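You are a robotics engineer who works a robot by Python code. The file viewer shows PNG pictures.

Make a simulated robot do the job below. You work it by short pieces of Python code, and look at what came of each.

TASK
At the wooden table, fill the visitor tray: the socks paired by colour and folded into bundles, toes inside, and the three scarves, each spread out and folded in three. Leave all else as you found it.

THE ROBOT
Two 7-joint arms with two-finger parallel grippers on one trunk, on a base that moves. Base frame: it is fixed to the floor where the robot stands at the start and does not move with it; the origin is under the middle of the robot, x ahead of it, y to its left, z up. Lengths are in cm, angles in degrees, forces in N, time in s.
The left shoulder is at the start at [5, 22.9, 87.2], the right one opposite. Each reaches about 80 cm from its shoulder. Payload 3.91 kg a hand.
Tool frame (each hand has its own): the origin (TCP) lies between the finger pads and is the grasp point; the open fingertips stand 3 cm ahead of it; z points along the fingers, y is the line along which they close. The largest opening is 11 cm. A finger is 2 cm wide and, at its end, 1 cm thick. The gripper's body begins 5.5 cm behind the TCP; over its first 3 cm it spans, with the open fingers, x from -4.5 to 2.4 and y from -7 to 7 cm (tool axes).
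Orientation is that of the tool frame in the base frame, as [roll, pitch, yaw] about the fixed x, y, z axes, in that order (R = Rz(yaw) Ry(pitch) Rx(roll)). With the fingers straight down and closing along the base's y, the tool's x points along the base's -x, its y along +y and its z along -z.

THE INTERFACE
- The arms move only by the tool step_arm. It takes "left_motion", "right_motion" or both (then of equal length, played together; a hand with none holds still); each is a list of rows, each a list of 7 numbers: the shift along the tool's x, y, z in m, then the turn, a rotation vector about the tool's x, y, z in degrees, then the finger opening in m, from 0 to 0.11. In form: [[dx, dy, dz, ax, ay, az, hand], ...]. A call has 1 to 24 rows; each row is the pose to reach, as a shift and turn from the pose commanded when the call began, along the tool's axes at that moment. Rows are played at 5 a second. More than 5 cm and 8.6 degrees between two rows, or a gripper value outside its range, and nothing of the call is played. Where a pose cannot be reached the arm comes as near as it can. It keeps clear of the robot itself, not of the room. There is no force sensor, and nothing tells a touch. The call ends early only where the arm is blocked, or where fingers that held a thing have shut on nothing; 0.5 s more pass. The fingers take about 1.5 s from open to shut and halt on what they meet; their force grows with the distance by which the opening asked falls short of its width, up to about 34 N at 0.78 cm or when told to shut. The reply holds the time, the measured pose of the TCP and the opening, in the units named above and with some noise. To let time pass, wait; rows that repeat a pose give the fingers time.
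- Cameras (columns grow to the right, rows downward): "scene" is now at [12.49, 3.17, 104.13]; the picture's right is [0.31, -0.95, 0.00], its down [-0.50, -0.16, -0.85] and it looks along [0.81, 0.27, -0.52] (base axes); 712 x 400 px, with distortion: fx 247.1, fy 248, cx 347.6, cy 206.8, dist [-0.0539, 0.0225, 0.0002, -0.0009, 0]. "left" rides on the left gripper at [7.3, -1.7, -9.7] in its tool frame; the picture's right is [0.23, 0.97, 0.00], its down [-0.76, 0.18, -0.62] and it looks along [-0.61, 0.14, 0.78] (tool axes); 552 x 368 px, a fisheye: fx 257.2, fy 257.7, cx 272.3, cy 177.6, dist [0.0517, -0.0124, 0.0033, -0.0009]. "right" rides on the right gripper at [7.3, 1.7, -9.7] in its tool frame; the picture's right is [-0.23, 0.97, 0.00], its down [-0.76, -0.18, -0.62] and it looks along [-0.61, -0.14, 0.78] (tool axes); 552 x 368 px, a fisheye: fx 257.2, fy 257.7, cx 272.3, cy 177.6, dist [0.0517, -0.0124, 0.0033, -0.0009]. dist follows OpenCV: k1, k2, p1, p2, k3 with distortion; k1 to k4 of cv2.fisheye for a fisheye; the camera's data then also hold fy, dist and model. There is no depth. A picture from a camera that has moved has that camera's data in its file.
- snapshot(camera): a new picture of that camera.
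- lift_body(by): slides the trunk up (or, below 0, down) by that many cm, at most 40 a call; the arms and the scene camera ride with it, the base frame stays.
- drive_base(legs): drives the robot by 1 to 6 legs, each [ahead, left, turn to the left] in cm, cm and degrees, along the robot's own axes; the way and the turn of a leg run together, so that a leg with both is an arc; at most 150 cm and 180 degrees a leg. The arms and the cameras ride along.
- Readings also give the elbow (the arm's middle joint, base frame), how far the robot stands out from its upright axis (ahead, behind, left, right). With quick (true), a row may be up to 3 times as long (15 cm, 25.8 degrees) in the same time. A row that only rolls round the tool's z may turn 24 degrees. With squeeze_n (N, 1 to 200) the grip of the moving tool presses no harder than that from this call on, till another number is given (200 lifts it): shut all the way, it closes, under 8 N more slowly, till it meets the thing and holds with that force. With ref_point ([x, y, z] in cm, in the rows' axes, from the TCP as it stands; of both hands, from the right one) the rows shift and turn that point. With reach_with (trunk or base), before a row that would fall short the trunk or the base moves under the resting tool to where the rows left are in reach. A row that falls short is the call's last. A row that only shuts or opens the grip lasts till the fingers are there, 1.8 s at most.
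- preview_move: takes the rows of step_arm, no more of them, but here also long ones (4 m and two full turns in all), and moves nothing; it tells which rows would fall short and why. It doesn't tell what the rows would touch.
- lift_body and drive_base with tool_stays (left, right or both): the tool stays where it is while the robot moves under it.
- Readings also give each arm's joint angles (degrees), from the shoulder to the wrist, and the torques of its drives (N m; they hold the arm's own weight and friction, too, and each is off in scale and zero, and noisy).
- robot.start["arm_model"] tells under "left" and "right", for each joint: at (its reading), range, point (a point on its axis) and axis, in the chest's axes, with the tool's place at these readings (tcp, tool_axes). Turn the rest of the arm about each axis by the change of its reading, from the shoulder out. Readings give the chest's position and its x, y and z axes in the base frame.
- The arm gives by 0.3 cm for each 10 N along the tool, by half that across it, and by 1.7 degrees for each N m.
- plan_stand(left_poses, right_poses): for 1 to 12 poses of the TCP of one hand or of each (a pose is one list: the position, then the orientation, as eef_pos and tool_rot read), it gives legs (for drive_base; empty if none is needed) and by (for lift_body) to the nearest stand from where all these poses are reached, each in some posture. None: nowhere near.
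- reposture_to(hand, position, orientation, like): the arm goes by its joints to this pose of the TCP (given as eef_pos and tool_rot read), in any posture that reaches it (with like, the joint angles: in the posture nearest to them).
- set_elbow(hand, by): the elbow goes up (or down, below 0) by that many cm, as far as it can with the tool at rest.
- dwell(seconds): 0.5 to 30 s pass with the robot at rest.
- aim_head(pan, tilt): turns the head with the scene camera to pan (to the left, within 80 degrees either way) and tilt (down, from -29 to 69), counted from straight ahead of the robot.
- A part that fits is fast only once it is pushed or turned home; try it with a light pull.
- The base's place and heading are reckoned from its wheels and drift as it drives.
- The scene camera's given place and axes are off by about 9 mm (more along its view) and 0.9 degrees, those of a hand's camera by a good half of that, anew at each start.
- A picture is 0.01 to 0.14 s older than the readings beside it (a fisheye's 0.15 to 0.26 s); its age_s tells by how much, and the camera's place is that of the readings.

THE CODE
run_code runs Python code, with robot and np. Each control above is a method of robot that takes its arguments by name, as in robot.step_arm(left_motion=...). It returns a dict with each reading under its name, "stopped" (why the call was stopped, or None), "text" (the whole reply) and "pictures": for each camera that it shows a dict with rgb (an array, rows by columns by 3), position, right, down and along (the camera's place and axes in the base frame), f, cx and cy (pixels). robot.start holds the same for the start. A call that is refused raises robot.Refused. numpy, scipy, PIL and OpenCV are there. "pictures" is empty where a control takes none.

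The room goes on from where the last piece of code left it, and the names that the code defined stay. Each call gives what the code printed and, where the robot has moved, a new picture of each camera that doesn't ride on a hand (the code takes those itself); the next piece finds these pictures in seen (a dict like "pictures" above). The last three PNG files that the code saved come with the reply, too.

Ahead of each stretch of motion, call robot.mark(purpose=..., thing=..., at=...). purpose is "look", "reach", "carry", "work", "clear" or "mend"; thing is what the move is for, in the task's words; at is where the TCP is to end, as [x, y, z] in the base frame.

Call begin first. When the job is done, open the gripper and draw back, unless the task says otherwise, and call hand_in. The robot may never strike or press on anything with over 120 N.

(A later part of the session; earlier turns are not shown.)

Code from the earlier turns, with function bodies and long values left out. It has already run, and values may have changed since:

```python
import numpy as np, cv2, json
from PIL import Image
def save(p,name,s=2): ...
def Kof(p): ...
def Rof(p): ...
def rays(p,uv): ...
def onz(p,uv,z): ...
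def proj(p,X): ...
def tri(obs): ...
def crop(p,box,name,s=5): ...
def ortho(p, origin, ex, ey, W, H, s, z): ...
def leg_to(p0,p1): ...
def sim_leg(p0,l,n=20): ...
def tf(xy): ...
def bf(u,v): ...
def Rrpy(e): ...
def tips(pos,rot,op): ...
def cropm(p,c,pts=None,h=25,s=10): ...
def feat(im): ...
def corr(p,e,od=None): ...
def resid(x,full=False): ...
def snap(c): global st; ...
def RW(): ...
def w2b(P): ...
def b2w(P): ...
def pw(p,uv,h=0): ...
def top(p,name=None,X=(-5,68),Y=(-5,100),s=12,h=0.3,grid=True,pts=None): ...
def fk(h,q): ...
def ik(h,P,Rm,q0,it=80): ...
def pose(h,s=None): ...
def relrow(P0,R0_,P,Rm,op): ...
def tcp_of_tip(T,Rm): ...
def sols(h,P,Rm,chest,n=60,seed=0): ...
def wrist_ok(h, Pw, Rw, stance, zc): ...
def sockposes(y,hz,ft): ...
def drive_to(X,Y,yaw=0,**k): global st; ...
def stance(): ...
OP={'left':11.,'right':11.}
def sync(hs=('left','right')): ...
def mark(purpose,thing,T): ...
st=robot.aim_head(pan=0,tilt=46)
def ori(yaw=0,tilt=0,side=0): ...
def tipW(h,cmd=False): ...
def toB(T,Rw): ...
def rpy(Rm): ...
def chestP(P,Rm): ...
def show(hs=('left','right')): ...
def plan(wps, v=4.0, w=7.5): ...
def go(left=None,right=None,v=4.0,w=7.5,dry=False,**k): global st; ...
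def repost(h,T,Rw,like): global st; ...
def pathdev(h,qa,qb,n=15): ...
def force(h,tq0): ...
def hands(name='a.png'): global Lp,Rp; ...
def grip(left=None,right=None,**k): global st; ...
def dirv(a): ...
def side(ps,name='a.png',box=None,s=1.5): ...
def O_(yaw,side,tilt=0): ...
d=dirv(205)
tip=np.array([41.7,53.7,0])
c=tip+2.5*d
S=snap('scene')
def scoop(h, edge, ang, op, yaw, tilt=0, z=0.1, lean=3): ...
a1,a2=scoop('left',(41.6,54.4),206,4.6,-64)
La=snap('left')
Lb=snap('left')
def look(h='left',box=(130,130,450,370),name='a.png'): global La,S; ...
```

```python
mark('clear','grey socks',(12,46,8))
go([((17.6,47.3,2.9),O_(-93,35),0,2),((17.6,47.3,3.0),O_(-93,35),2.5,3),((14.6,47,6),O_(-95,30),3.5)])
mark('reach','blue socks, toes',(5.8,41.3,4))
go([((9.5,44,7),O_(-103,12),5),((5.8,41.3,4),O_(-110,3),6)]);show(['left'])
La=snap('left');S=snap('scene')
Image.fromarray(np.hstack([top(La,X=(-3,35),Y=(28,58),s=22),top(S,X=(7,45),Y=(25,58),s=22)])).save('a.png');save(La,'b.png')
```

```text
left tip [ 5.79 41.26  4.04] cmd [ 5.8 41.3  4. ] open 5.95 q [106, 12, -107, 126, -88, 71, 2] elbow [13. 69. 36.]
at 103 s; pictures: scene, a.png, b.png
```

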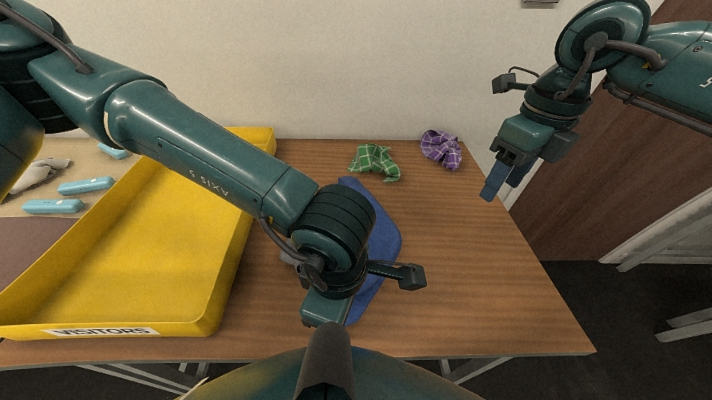

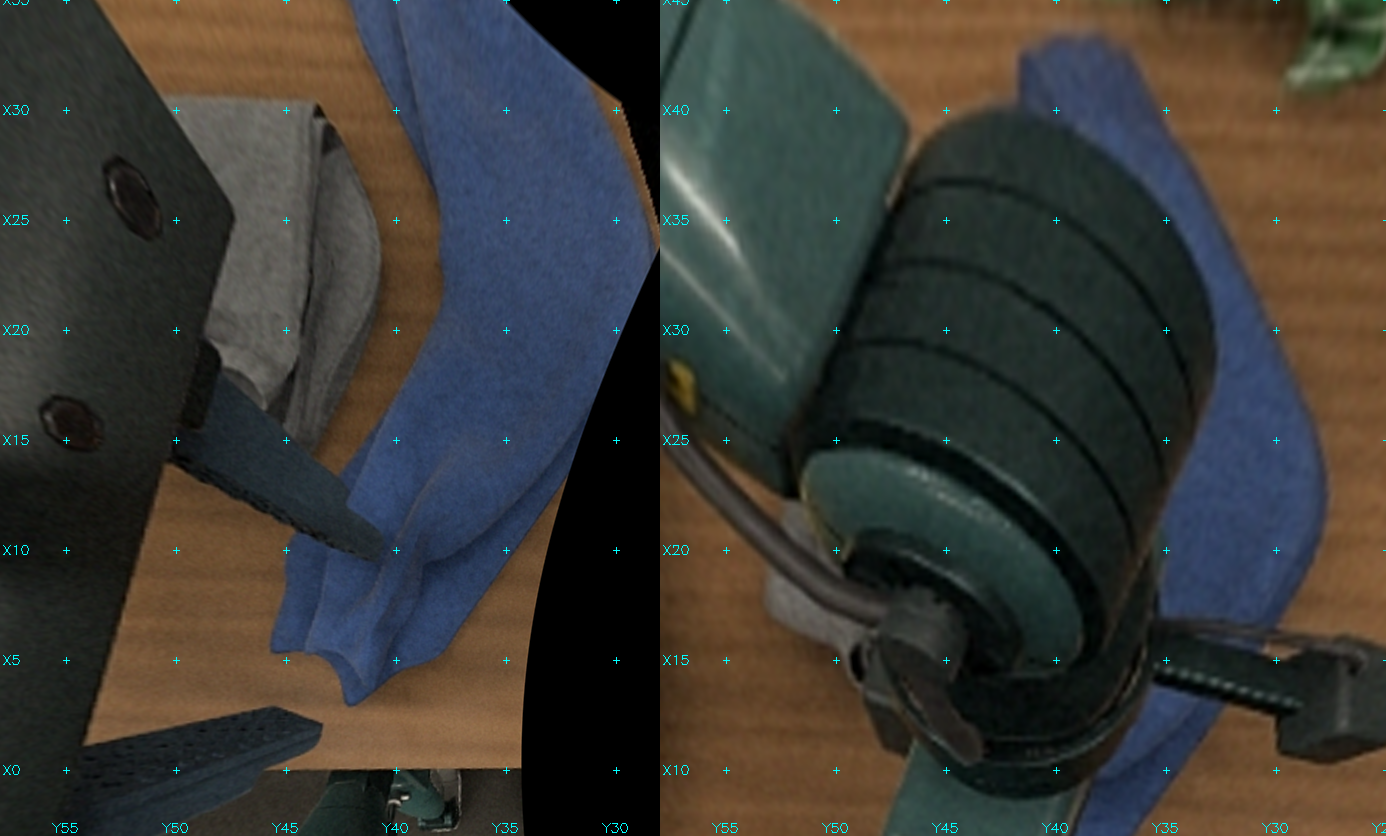

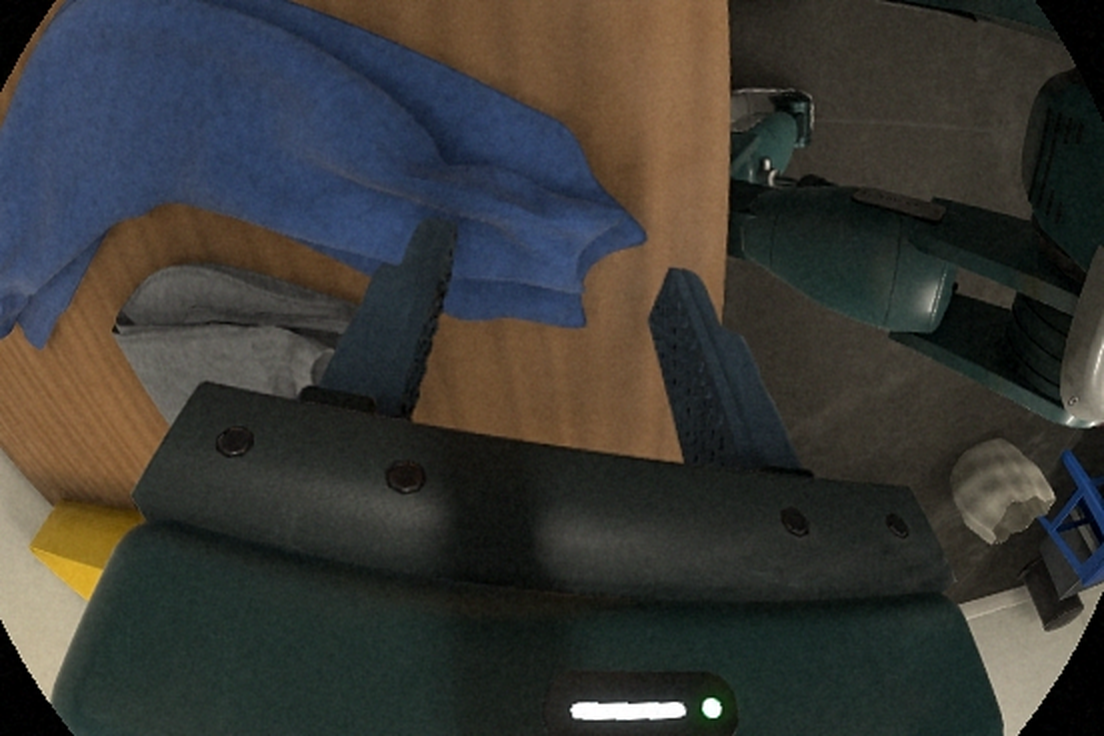

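```python
a1,a2=scoop('left',(2.4,42.2),-18,6.2,-108)
mark('work','blue socks, toes',a2[-1][0]);go(a1);go(a2);show(['left']);Lb=snap('left')
if st['left_opening']>0.35:
    mark('work','blue socks, fold the toes in',(22.6,34.0,3))
    go([((9.1,39.7,3.8),O_(-109,0),0),((12.2,38,6.8),O_(-109,-8),0),((15.9,36.2,7.6),O_(-108,-17),0),((19.9,34.8,6.3),O_(-107,-27),0),((22.8,33.9,2.8),O_(-107,-35),0)],v=2.5);show(['left'])
look();side([Lb],'b.png',box=(130,10,420,230),s=2.5)
```

```text
left tip [ 7.97 40.3   0.67] cmd [ 8.11 40.35  0.15] open 0.47 q [102, 10, -111, 120, -91, 68, 0] elbow [14. 68. 34.]
clock: 108.2
left_eef_pos: [64.94, 29.53, 84.18]
left_tool_rot: [147.1, 0.0, -173.3]
left_opening: 0.43
left_joint angles: [87.2, -23.4, -105.8, 21.2, -61.5, 111.5, -60.6]
left_joint torques: [14.19, -0.27, 2.59, -0.47, 0.28, 0.66, 0.05]
left_elbow: [74.89, 47.8, 103.69]
left hand out of reach, approached as far as the arm can: row 10 (row 10: joint 2 at its end (1 is at the shoulder); short by 1.4 cm and 2.0 degrees)
right_eef_pos: [45.55, 25.08, 96.73]
right_tool_rot: [-180.0, -0.1, -36.3]
rig
left tip [22.12 34.06  3.96] cmd [22.12 34.06  3.96] open 0.43 q [87, -23, -106, 21, -62, 112, -61] elbow [11. 50. 26.]
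right tip [20.   14.04 16.03] cmd [20. 14. 16.] open 6.04 q [98, 60, -82, 110, -80, 103, 21] elbow [ 0. -7. 31.]
left tip [22.12 34.06  3.96] cmd [22.12 34.06  3.96] open 0.43 q [87, -23, -106, 21, -62, 112, -61] elbow [11. 50. 26.]
at 108 s; pictures: scene, a.png, b.png
```

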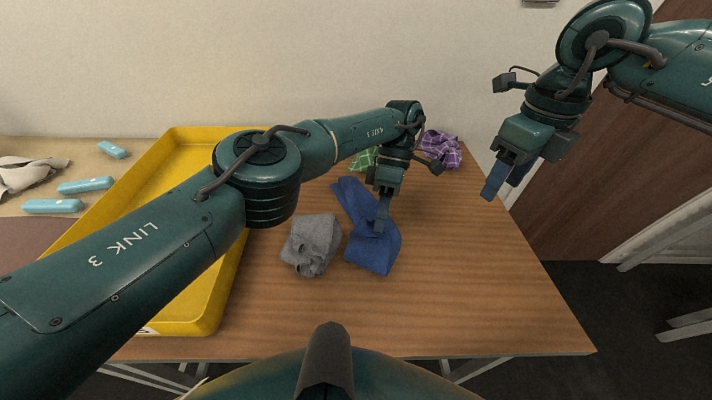

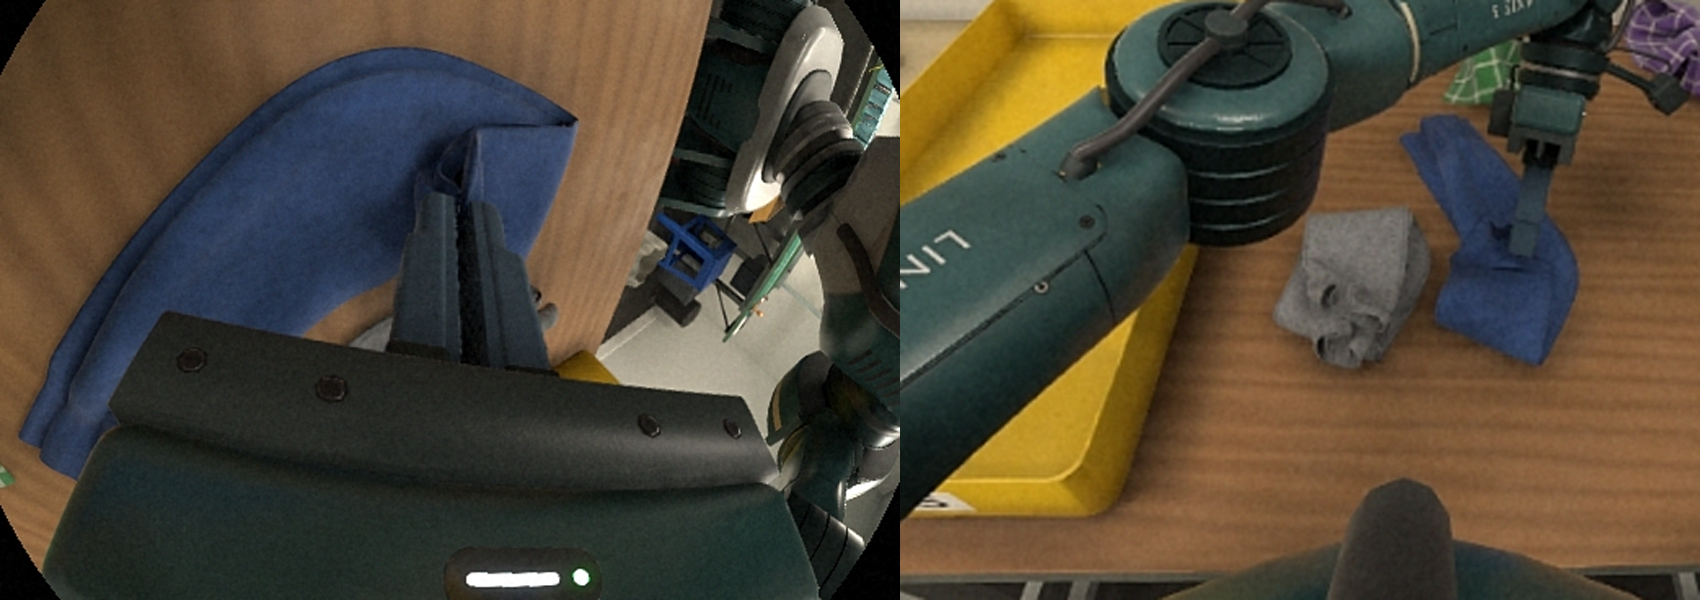

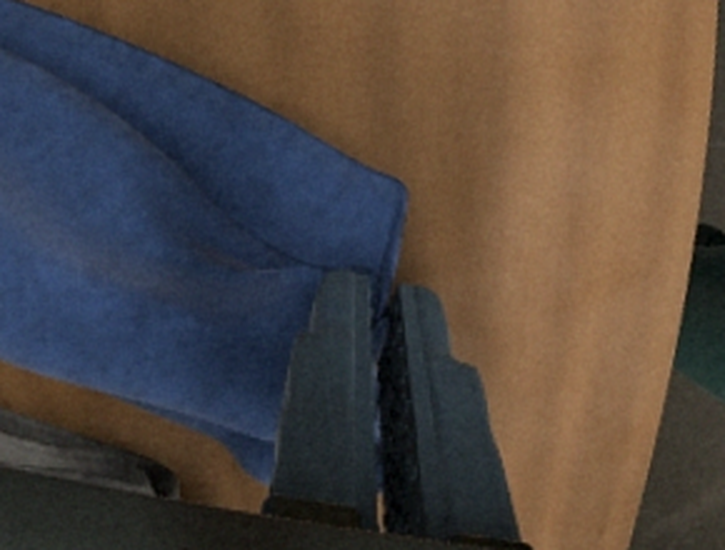

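```python
w1=[((23,33.8,2.5),O_(-107,-23),0,3),((23.1,33.8,2.6),O_(-107,-22),2.5,3),((25,34.5,7),O_(-100,-12),3.5)]
w2=[((33,37.5,8),O_(-80,-5,8),4.6),((39.6,39.6,4),O_(-64,-3,12),4.6)]
go(w1+w2,dry=True)
mark('clear','blue socks',(25,34.5,7));ok=go(w1)
if ok: mark('reach','blue socks, cuffs',(39.6,39.6,4));go(w2)
show(['left'])
La=snap('left');S=snap('scene')
Image.fromarray(np.hstack([top(La,X=(10,48),Y=(24,50),s=22),top(S,X=(10,48),Y=(24,58),s=22)])).save('a.png');save(La,'b.png')
```

```text
15 rows: every row is in reach
left tip [39.6  39.74  3.8 ] cmd [39.6 39.6  4. ] open 4.56 q [91, -1, -100, 39, -74, 75, -26] elbow [14. 62. 28.]
at 113 s; pictures: scene, a.png, b.png
```

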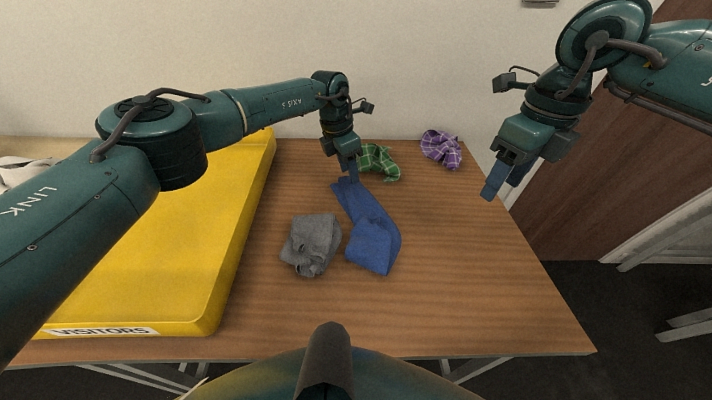

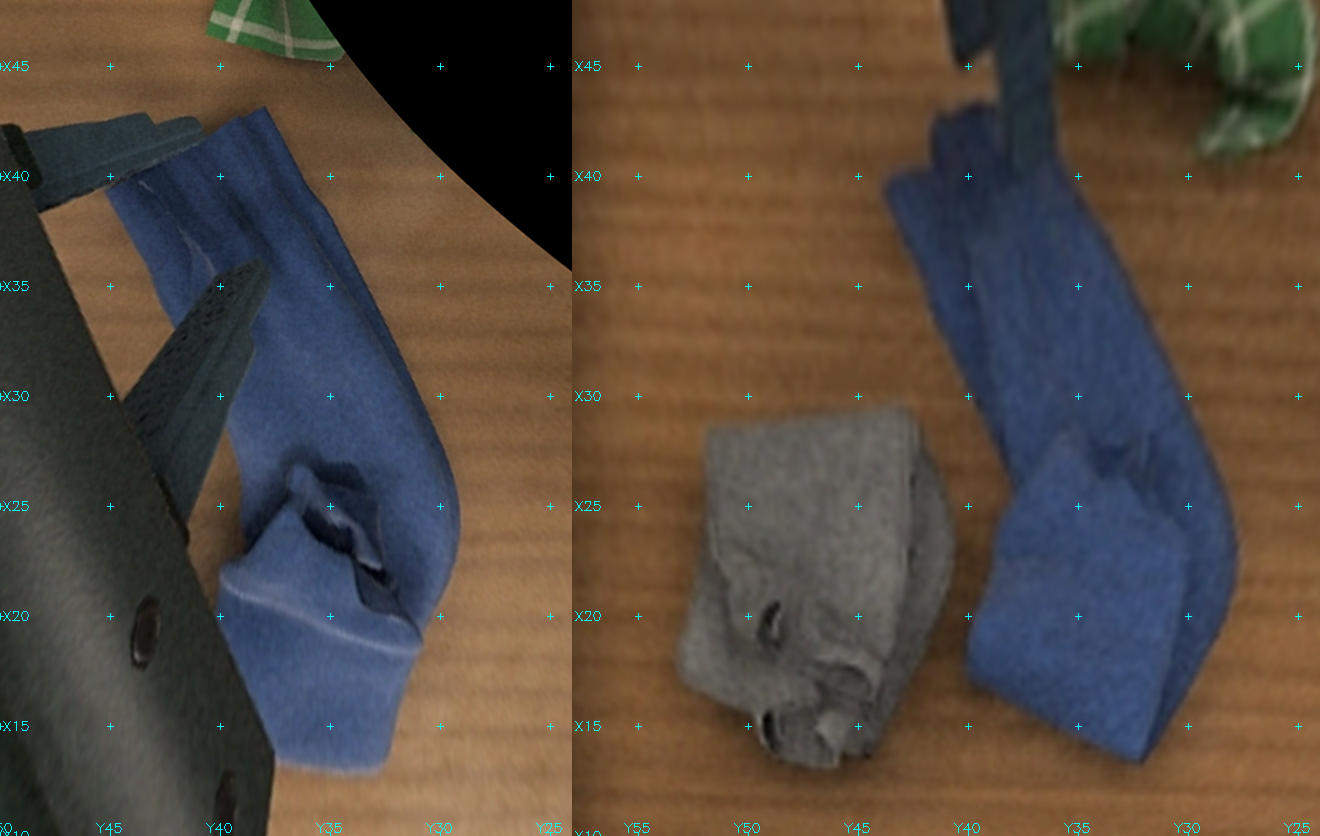

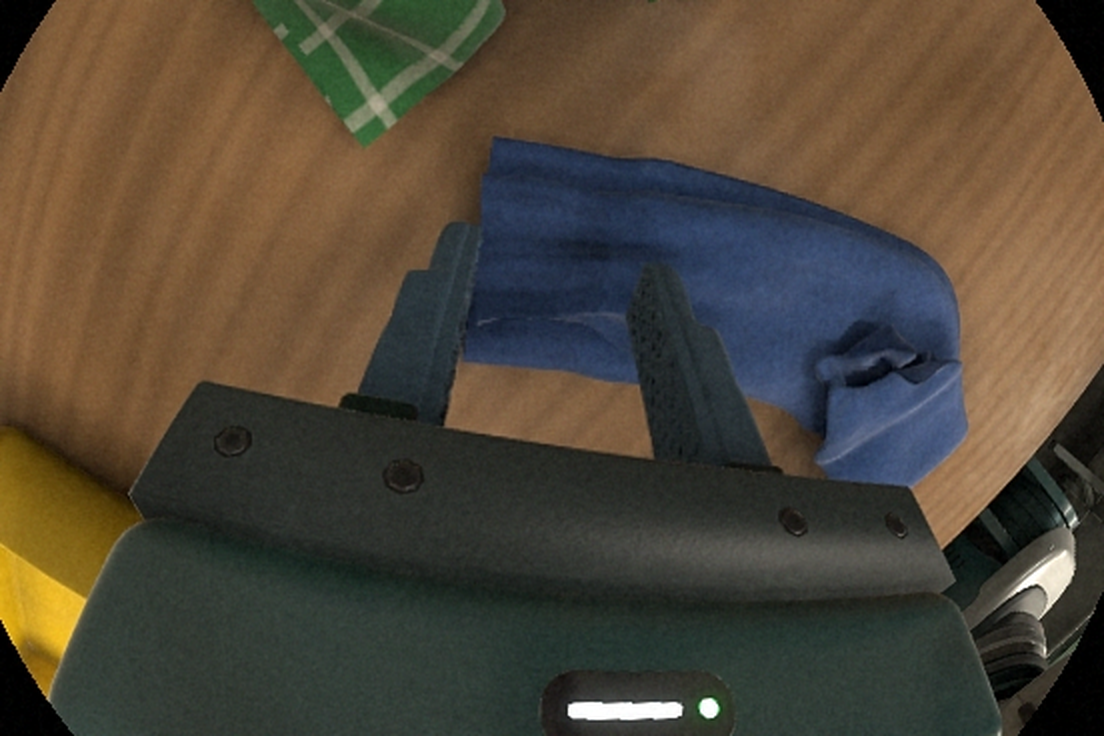

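```python
a1,a2=scoop('left',(42.1,41.2),206,4.6,-64,tilt=13,z=0.3)
fw=[((37.1,38.7,4.8),O_(-65,0,12),0),((33,36.6,9.3),O_(-72,8,9),0),((27.6,34.5,10.6),O_(-80,17,6),0),((22.6,34,8.3),O_(-87,27,3),0),((19.4,34.1,4.2),O_(-92,35),0),((18.2,34.1,2.9),O_(-93,35),0,2)]
go(a1+a2+fw,dry=True)
mark('work','blue socks, cuffs',a2[-1][0]);go(a1);go(a2);show(['left']);Lb=snap('left')
if st['left_opening']>0.4:
    mark('work','blue socks, fold the cuffs over',fw[-1][0]);go(fw,v=2.8);show(['left'])
look();side([Lb],'b.png',box=(130,10,420,230),s=2.5)
```

```text
23 rows: every row is in reach
left tip [38.28 39.34  0.86] cmd [38.15 39.27  0.35] open 0.47 q [89, 3, -101, 47, -76, 69, -21] elbow [14. 64. 27.]
left tip [18.2  34.2   2.76] cmd [18.2 34.1  2.9] open 0.47 q [110, -7, -118, 112, -115, 71, 34] elbow [12. 59. 38.]
at 119 s; pictures: scene, a.png, b.png
```

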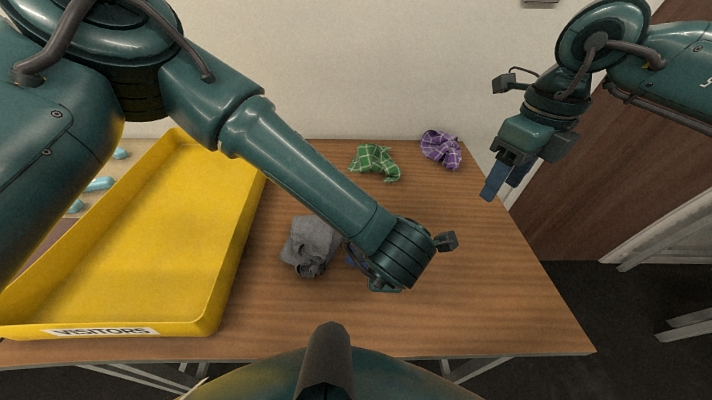

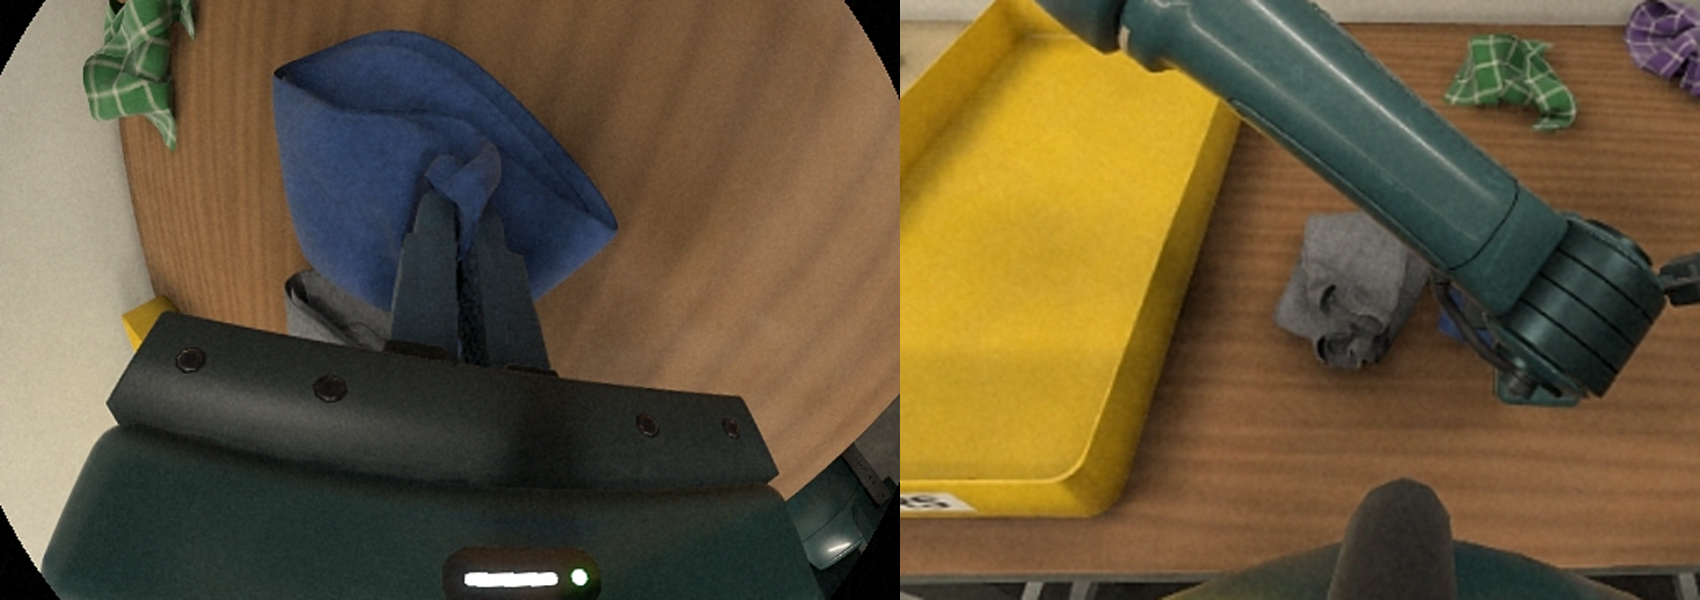

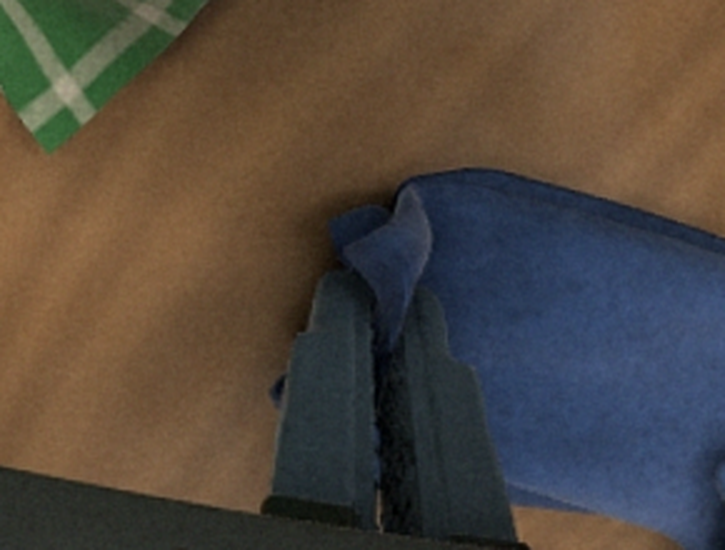

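```python
mark('clear','blue socks',(15,34,7))
go([((18.2,34.1,3.0),O_(-93,35),2.5,3),((15.2,34,6),O_(-90,30),3.5)])
mark('reach','blue sock bundle',(20.5,34,8))
go([((16,34,9),O_(-50,15,10),7),((20.5,34,8),O_(-8,0,22),11)]);show(['left'])
La=snap('left');S=snap('scene');Ra=snap('right')
Image.fromarray(np.hstack([top(La,X=(8,34),Y=(24,56),s=24,h=1),top(Ra,X=(8,34),Y=(24,56),s=24,h=1)])).save('a.png');save(La,'b.png')
```

```text
left tip [20.5  34.14  7.87] cmd [20.5 34.   8. ] open 11.0 q [109, 3, -107, 103, -97, 71, 94] elbow [13. 64. 38.]
at 134 s; pictures: scene, a.png, b.png
```

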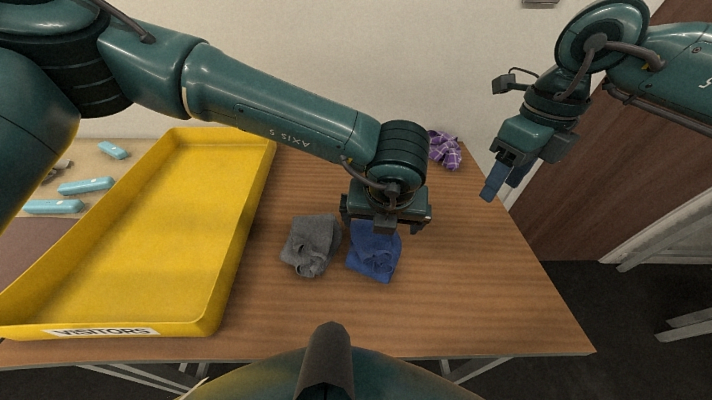

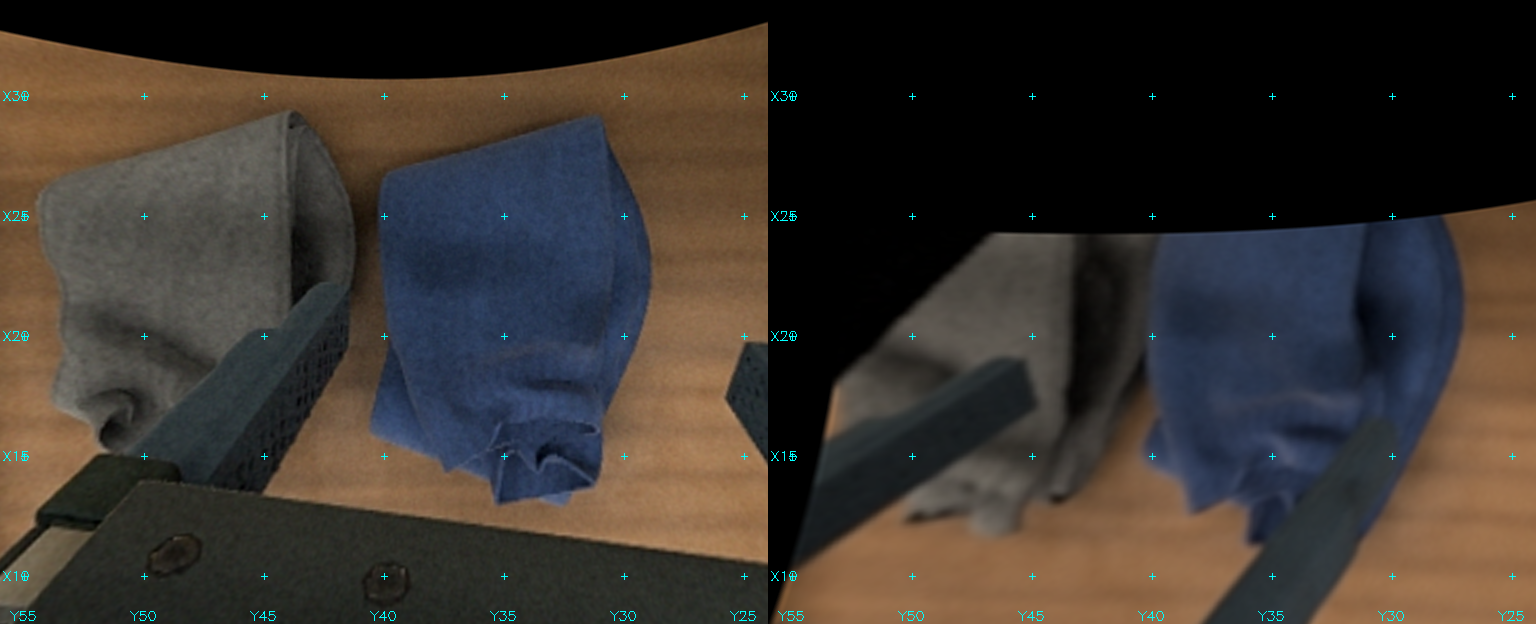

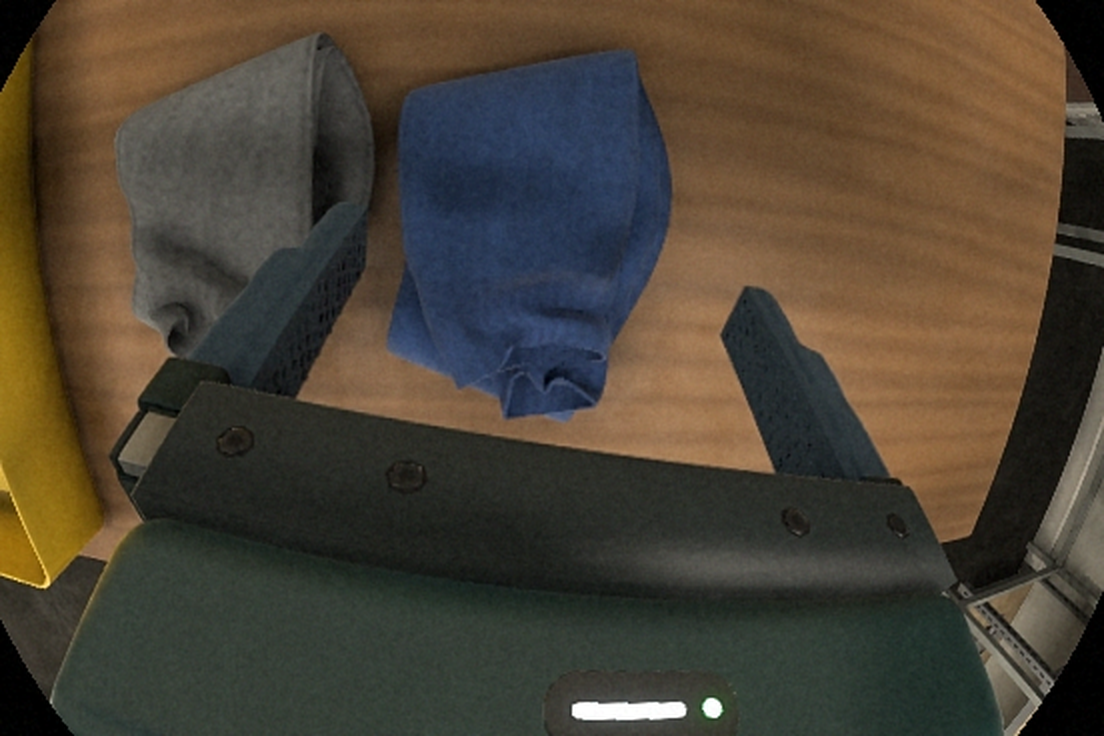

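```python
Rb=O_(-5,0,22)
mark('reach','blue sock bundle',(20.3,34.5,0.4))
go([((20.3,34.5,3.5),Rb,11),((20.3,34.5,0.4),Rb,11,3)]);show(['left']);La=snap('left')
mark('work','blue sock bundle',(20.3,34.5,0.4))
go([((20.3,34.5,0.4),Rb,3.5,8)]);show(['left']);Lb=snap('left')
side([La,Lb],box=(120,0,430,260),s=2.6)
```

```text
left tip [20.28 34.65  0.68] cmd [20.3 34.5  0.4] open 11.0 q [102, 0, -114, 102, -106, 68, 102] elbow [14. 62. 34.]
STOPPED stopped in row 4 (left hand): the held thing left the tool; the commanded pose is now the measured one
clock: 138.1
left_eef_pos: [64.15, 34.18, 81.19]
left_tool_rot: [-179.1, -22.3, -71.6]
left_opening: 7.32
left_joint angles: [102.3, 0.0, -114.1, 102.3, -106.1, 68.2, 102.8]
left_joint torques: [11.77, 1.36, 6.93, -1.27, -0.48, 0.01, 0.07]
left_elbow: [87.18, 50.1, 111.59]
right_eef_pos: [45.54, 25.09, 96.75]
right_tool_rot: [-180.0, -0.1, -36.4]
right_opening: 6.04
right_joint angles: [98.4, 59.6, -81.6, 109.6, -80.5, 103.1, 21.1]
right_joint torques: [11.54, -1.81, 8.41, -0.94, -0.04, -0.01, 0.01]
right_elbow: [17.9, 34.61, 108.6]
left joints allow a turn about the tool's z of: [270.0, -110.
left tip [20.24 34.67  0.71] cmd [20.24 34.67  0.71] open 7.32 q [102, 0, -114, 102, -106, 68, 103] elbow [14. 62. 34.]
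right tip [19.98 14.04 16.05] cmd [20. 14. 16.] open 6.04 q [98, 60, -82, 110, -80, 103, 21] elbow [ 0. -7. 31.]
left tip [20.24 34.67  0.71] cmd [20.24 34.67  0.71] open 7.32 q [102, 0, -114, 102, -106, 68, 103] elbow [14. 62. 34.]
at 138 s; pictures: scene, a.png
```

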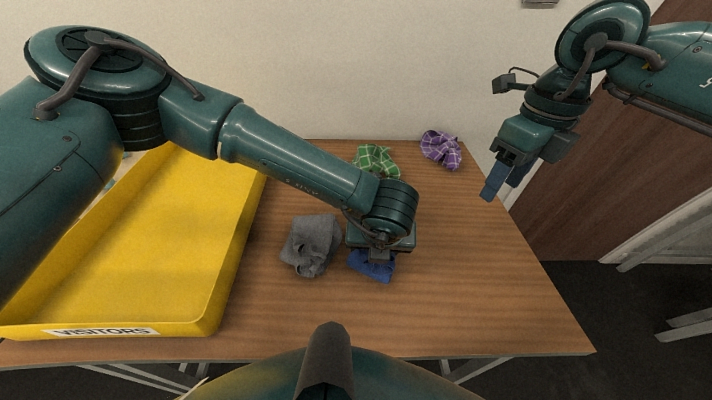

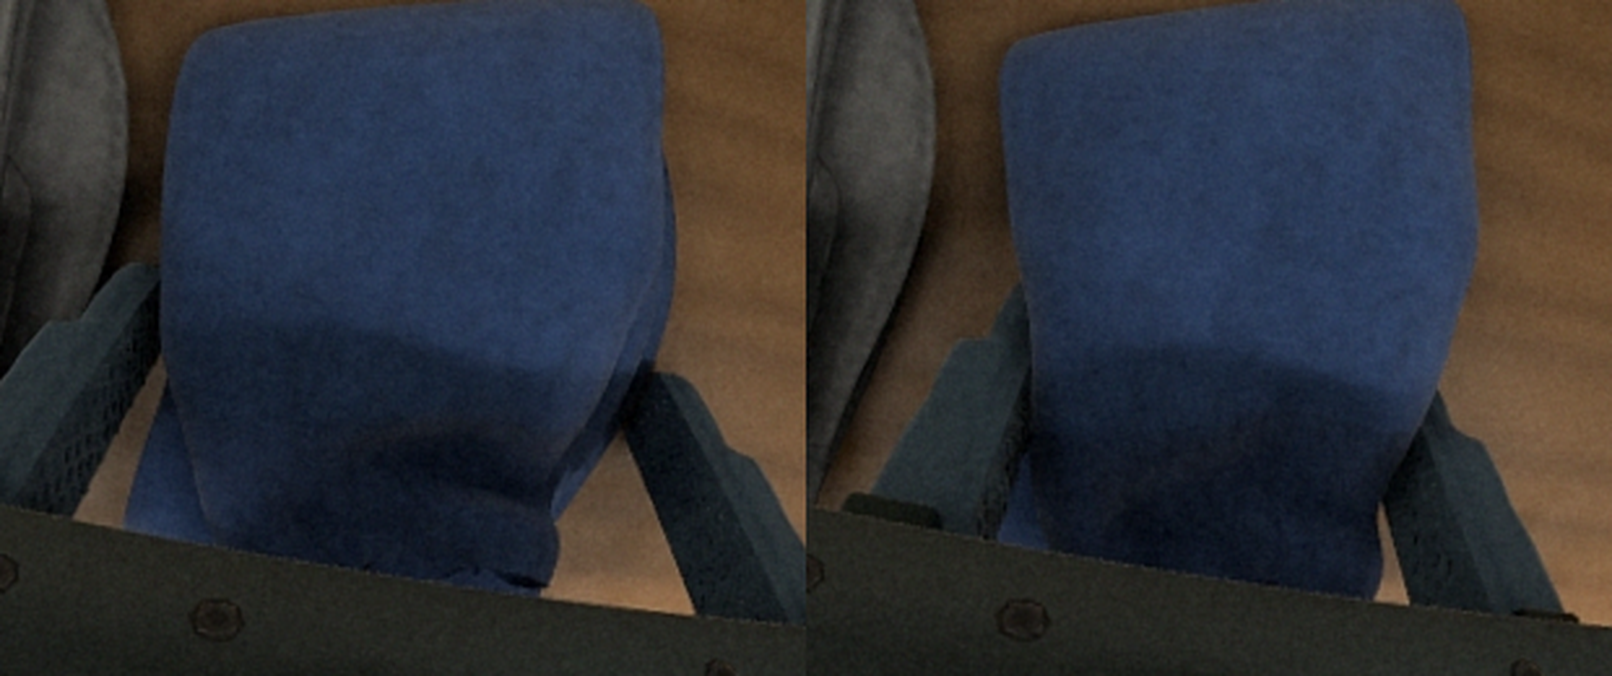

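```python
OP['left']=7.3
grip(left=3.0);show(['left']);La=snap('left');S=snap('scene')
side([La],box=(120,0,430,260),s=2.6);crop(S,(300,200,440,300),'b.png',6)
```

```text
left tip [20.3  34.72  0.72] cmd [20.24 34.67  0.71] open 2.88 q [102, 0, -114, 102, -106, 68, 103] elbow [14. 62. 34.]
at 140 s; pictures: scene, a.png, b.png
```

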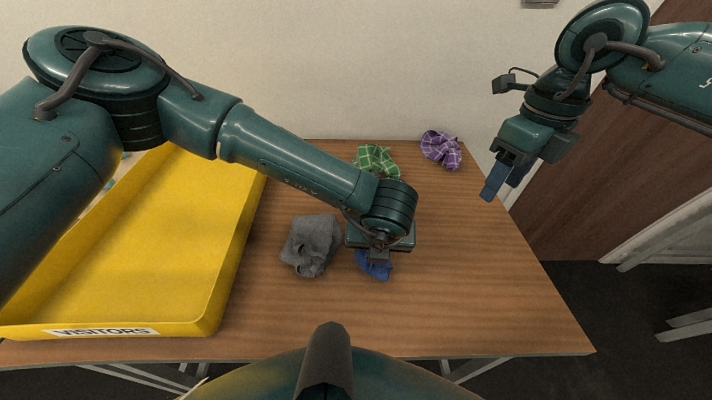

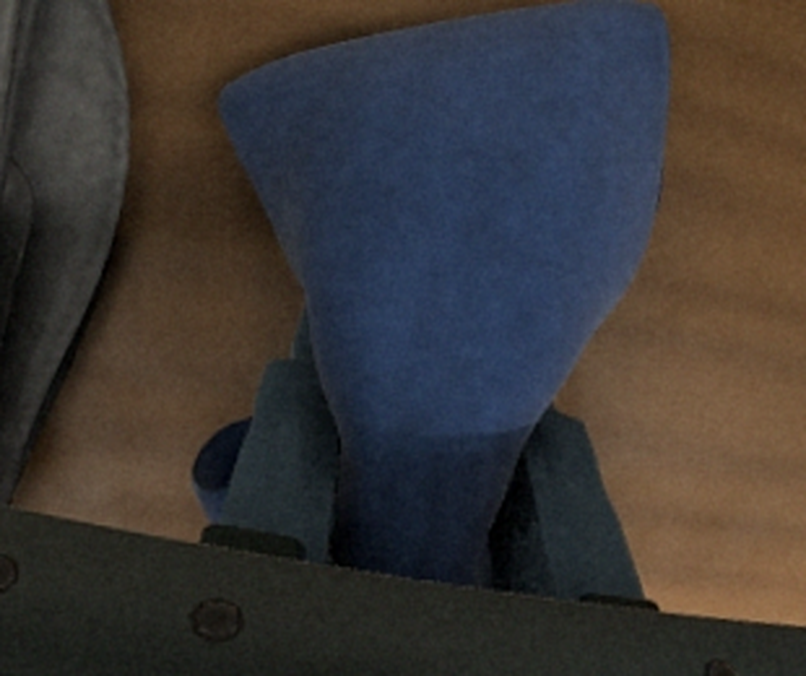

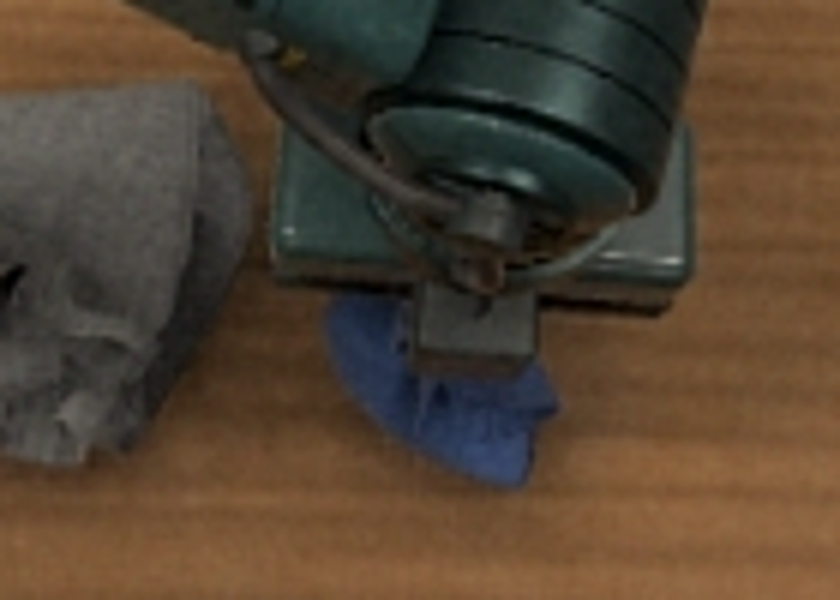

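```python
grip(left=2.2)
mark('carry','blue sock bundle',(24,38,13))
go([((20.5,34.8,6),Rb,2.2),((24,38,13),O_(-3,0,24),2.2)],v=3);show(['left']);look();Ra=snap('right');save(Ra,'b.png')
```

```text
left tip [24.09 38.01 12.99] cmd [24. 38. 13.] open 2.14 q [113, 10, -105, 103, -94, 74, 91] elbow [12. 68. 40.]
at 142 s; pictures: scene, a.png, b.png
```

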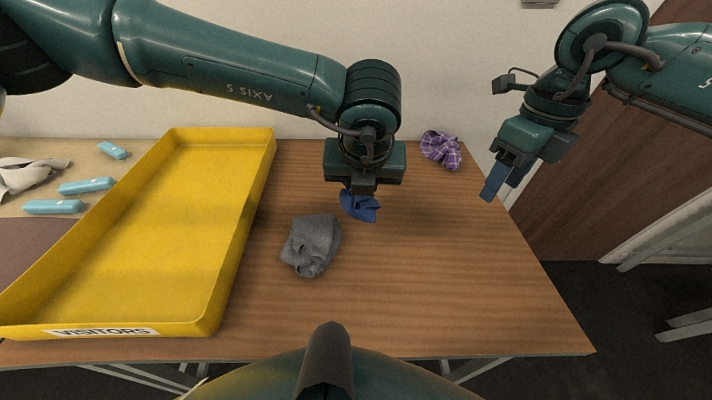

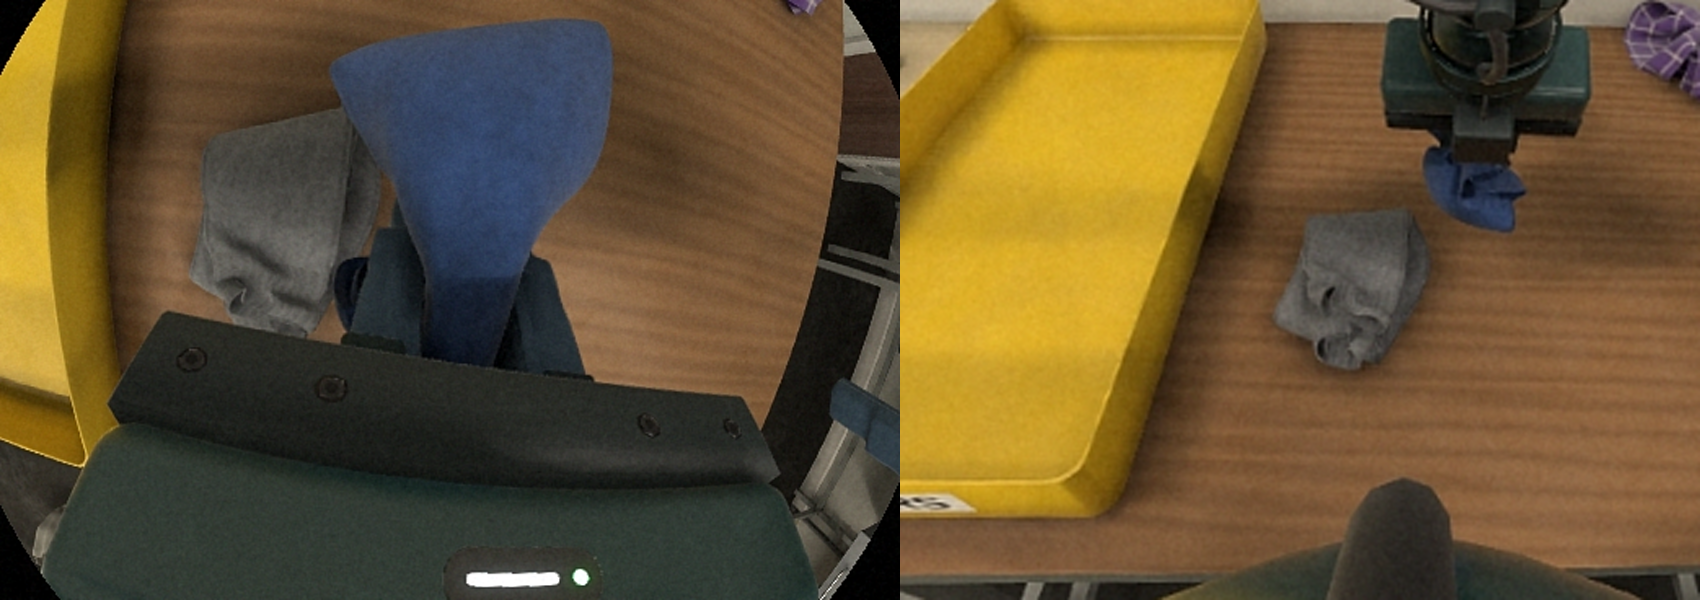

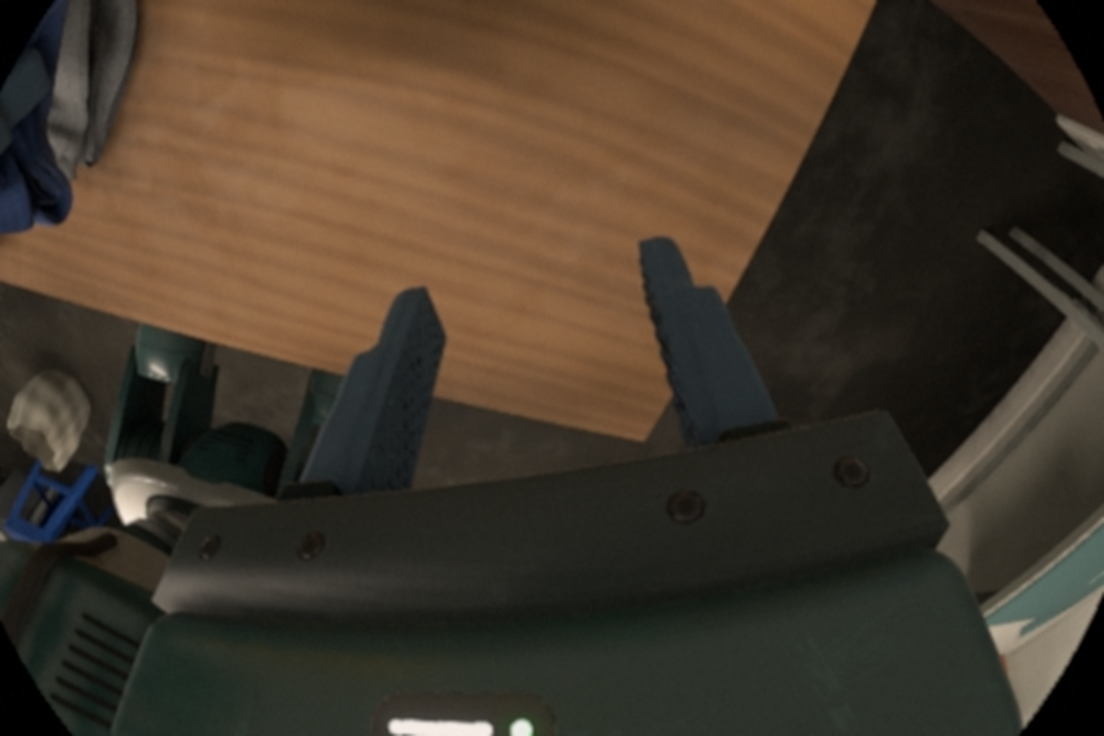

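```python
Rp_=O_(0,0,30)
w=[((33,57,14),O_(0,0,26),2.2),((45,78,11),Rp_,2.2),((48.3,82.3,5),Rp_,2.2),((48.3,82.3,1.5),Rp_,2.2,2)]
go(w,dry=True)
mark('carry','blue sock bundle',w[-1][0]);ok=go(w);show(['left'])
if ok:
    mark('clear','blue sock bundle',(43,80,12))
    go([((48.3,82.3,1.5),Rp_,9.5,6),((46,82,6),Rp_,9.5),((42,78,12),O_(0,0,28),10)]);show(['left'])
look(box=(100,100,340,280))
```

```text
18 rows: every row is in reach
left tip [48.39 82.31  1.39] cmd [48.3 82.3  1.5] open 2.14 q [88, 41, -106, 47, -82, 47, 6] elbow [ 8. 83. 27.]
left tip [42.12 78.02 11.82] cmd [42. 78. 12.] open 9.83 q [107, 52, -111, 76, -90, 60, 26] elbow [ 3. 87. 33.]
at 150 s; pictures: scene, a.png
```

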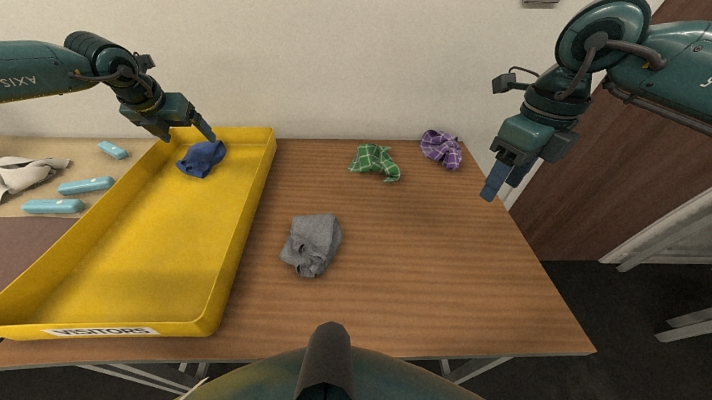

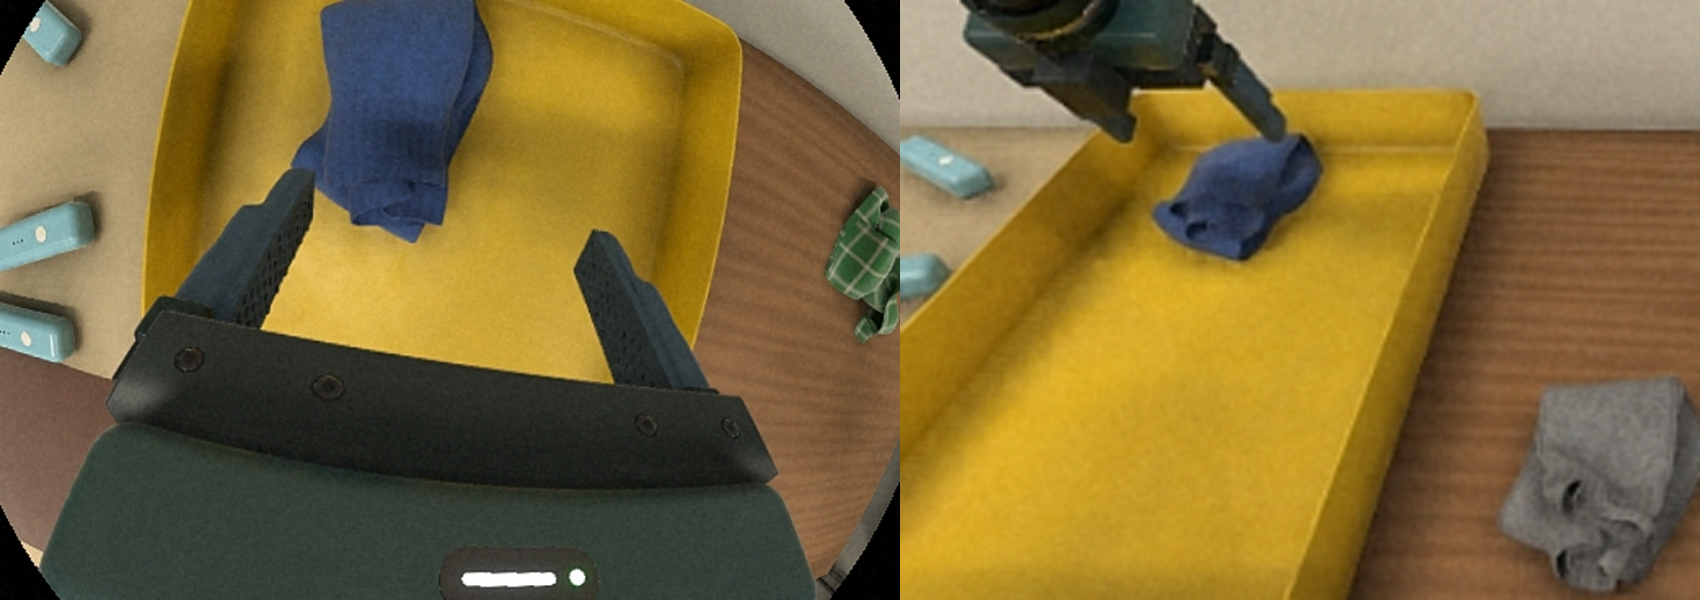

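```python
mark('reach','grey sock bundle',(20.3,47.3,0.4))
go([((31,61,13),O_(-3,0,25),11),((21.5,48.5,9),Rb,11),((20.3,47.3,4.5),Rb,11)]);La=snap('left')
top(La,'b.png',X=(8,34),Y=(36,60),s=24,h=1,pts=[(20.3,47.3+5.5),(20.3,47.3-5.5)]);save(La,'a.png');show(['left'])
```

```text
left tip [20.31 47.26  4.38] cmd [20.3 47.3  4.5] open 10.91 q [106, 26, -113, 122, -109, 70, 95] elbow [11. 76. 35.]
at 153 s; pictures: scene, b.png, a.png
```

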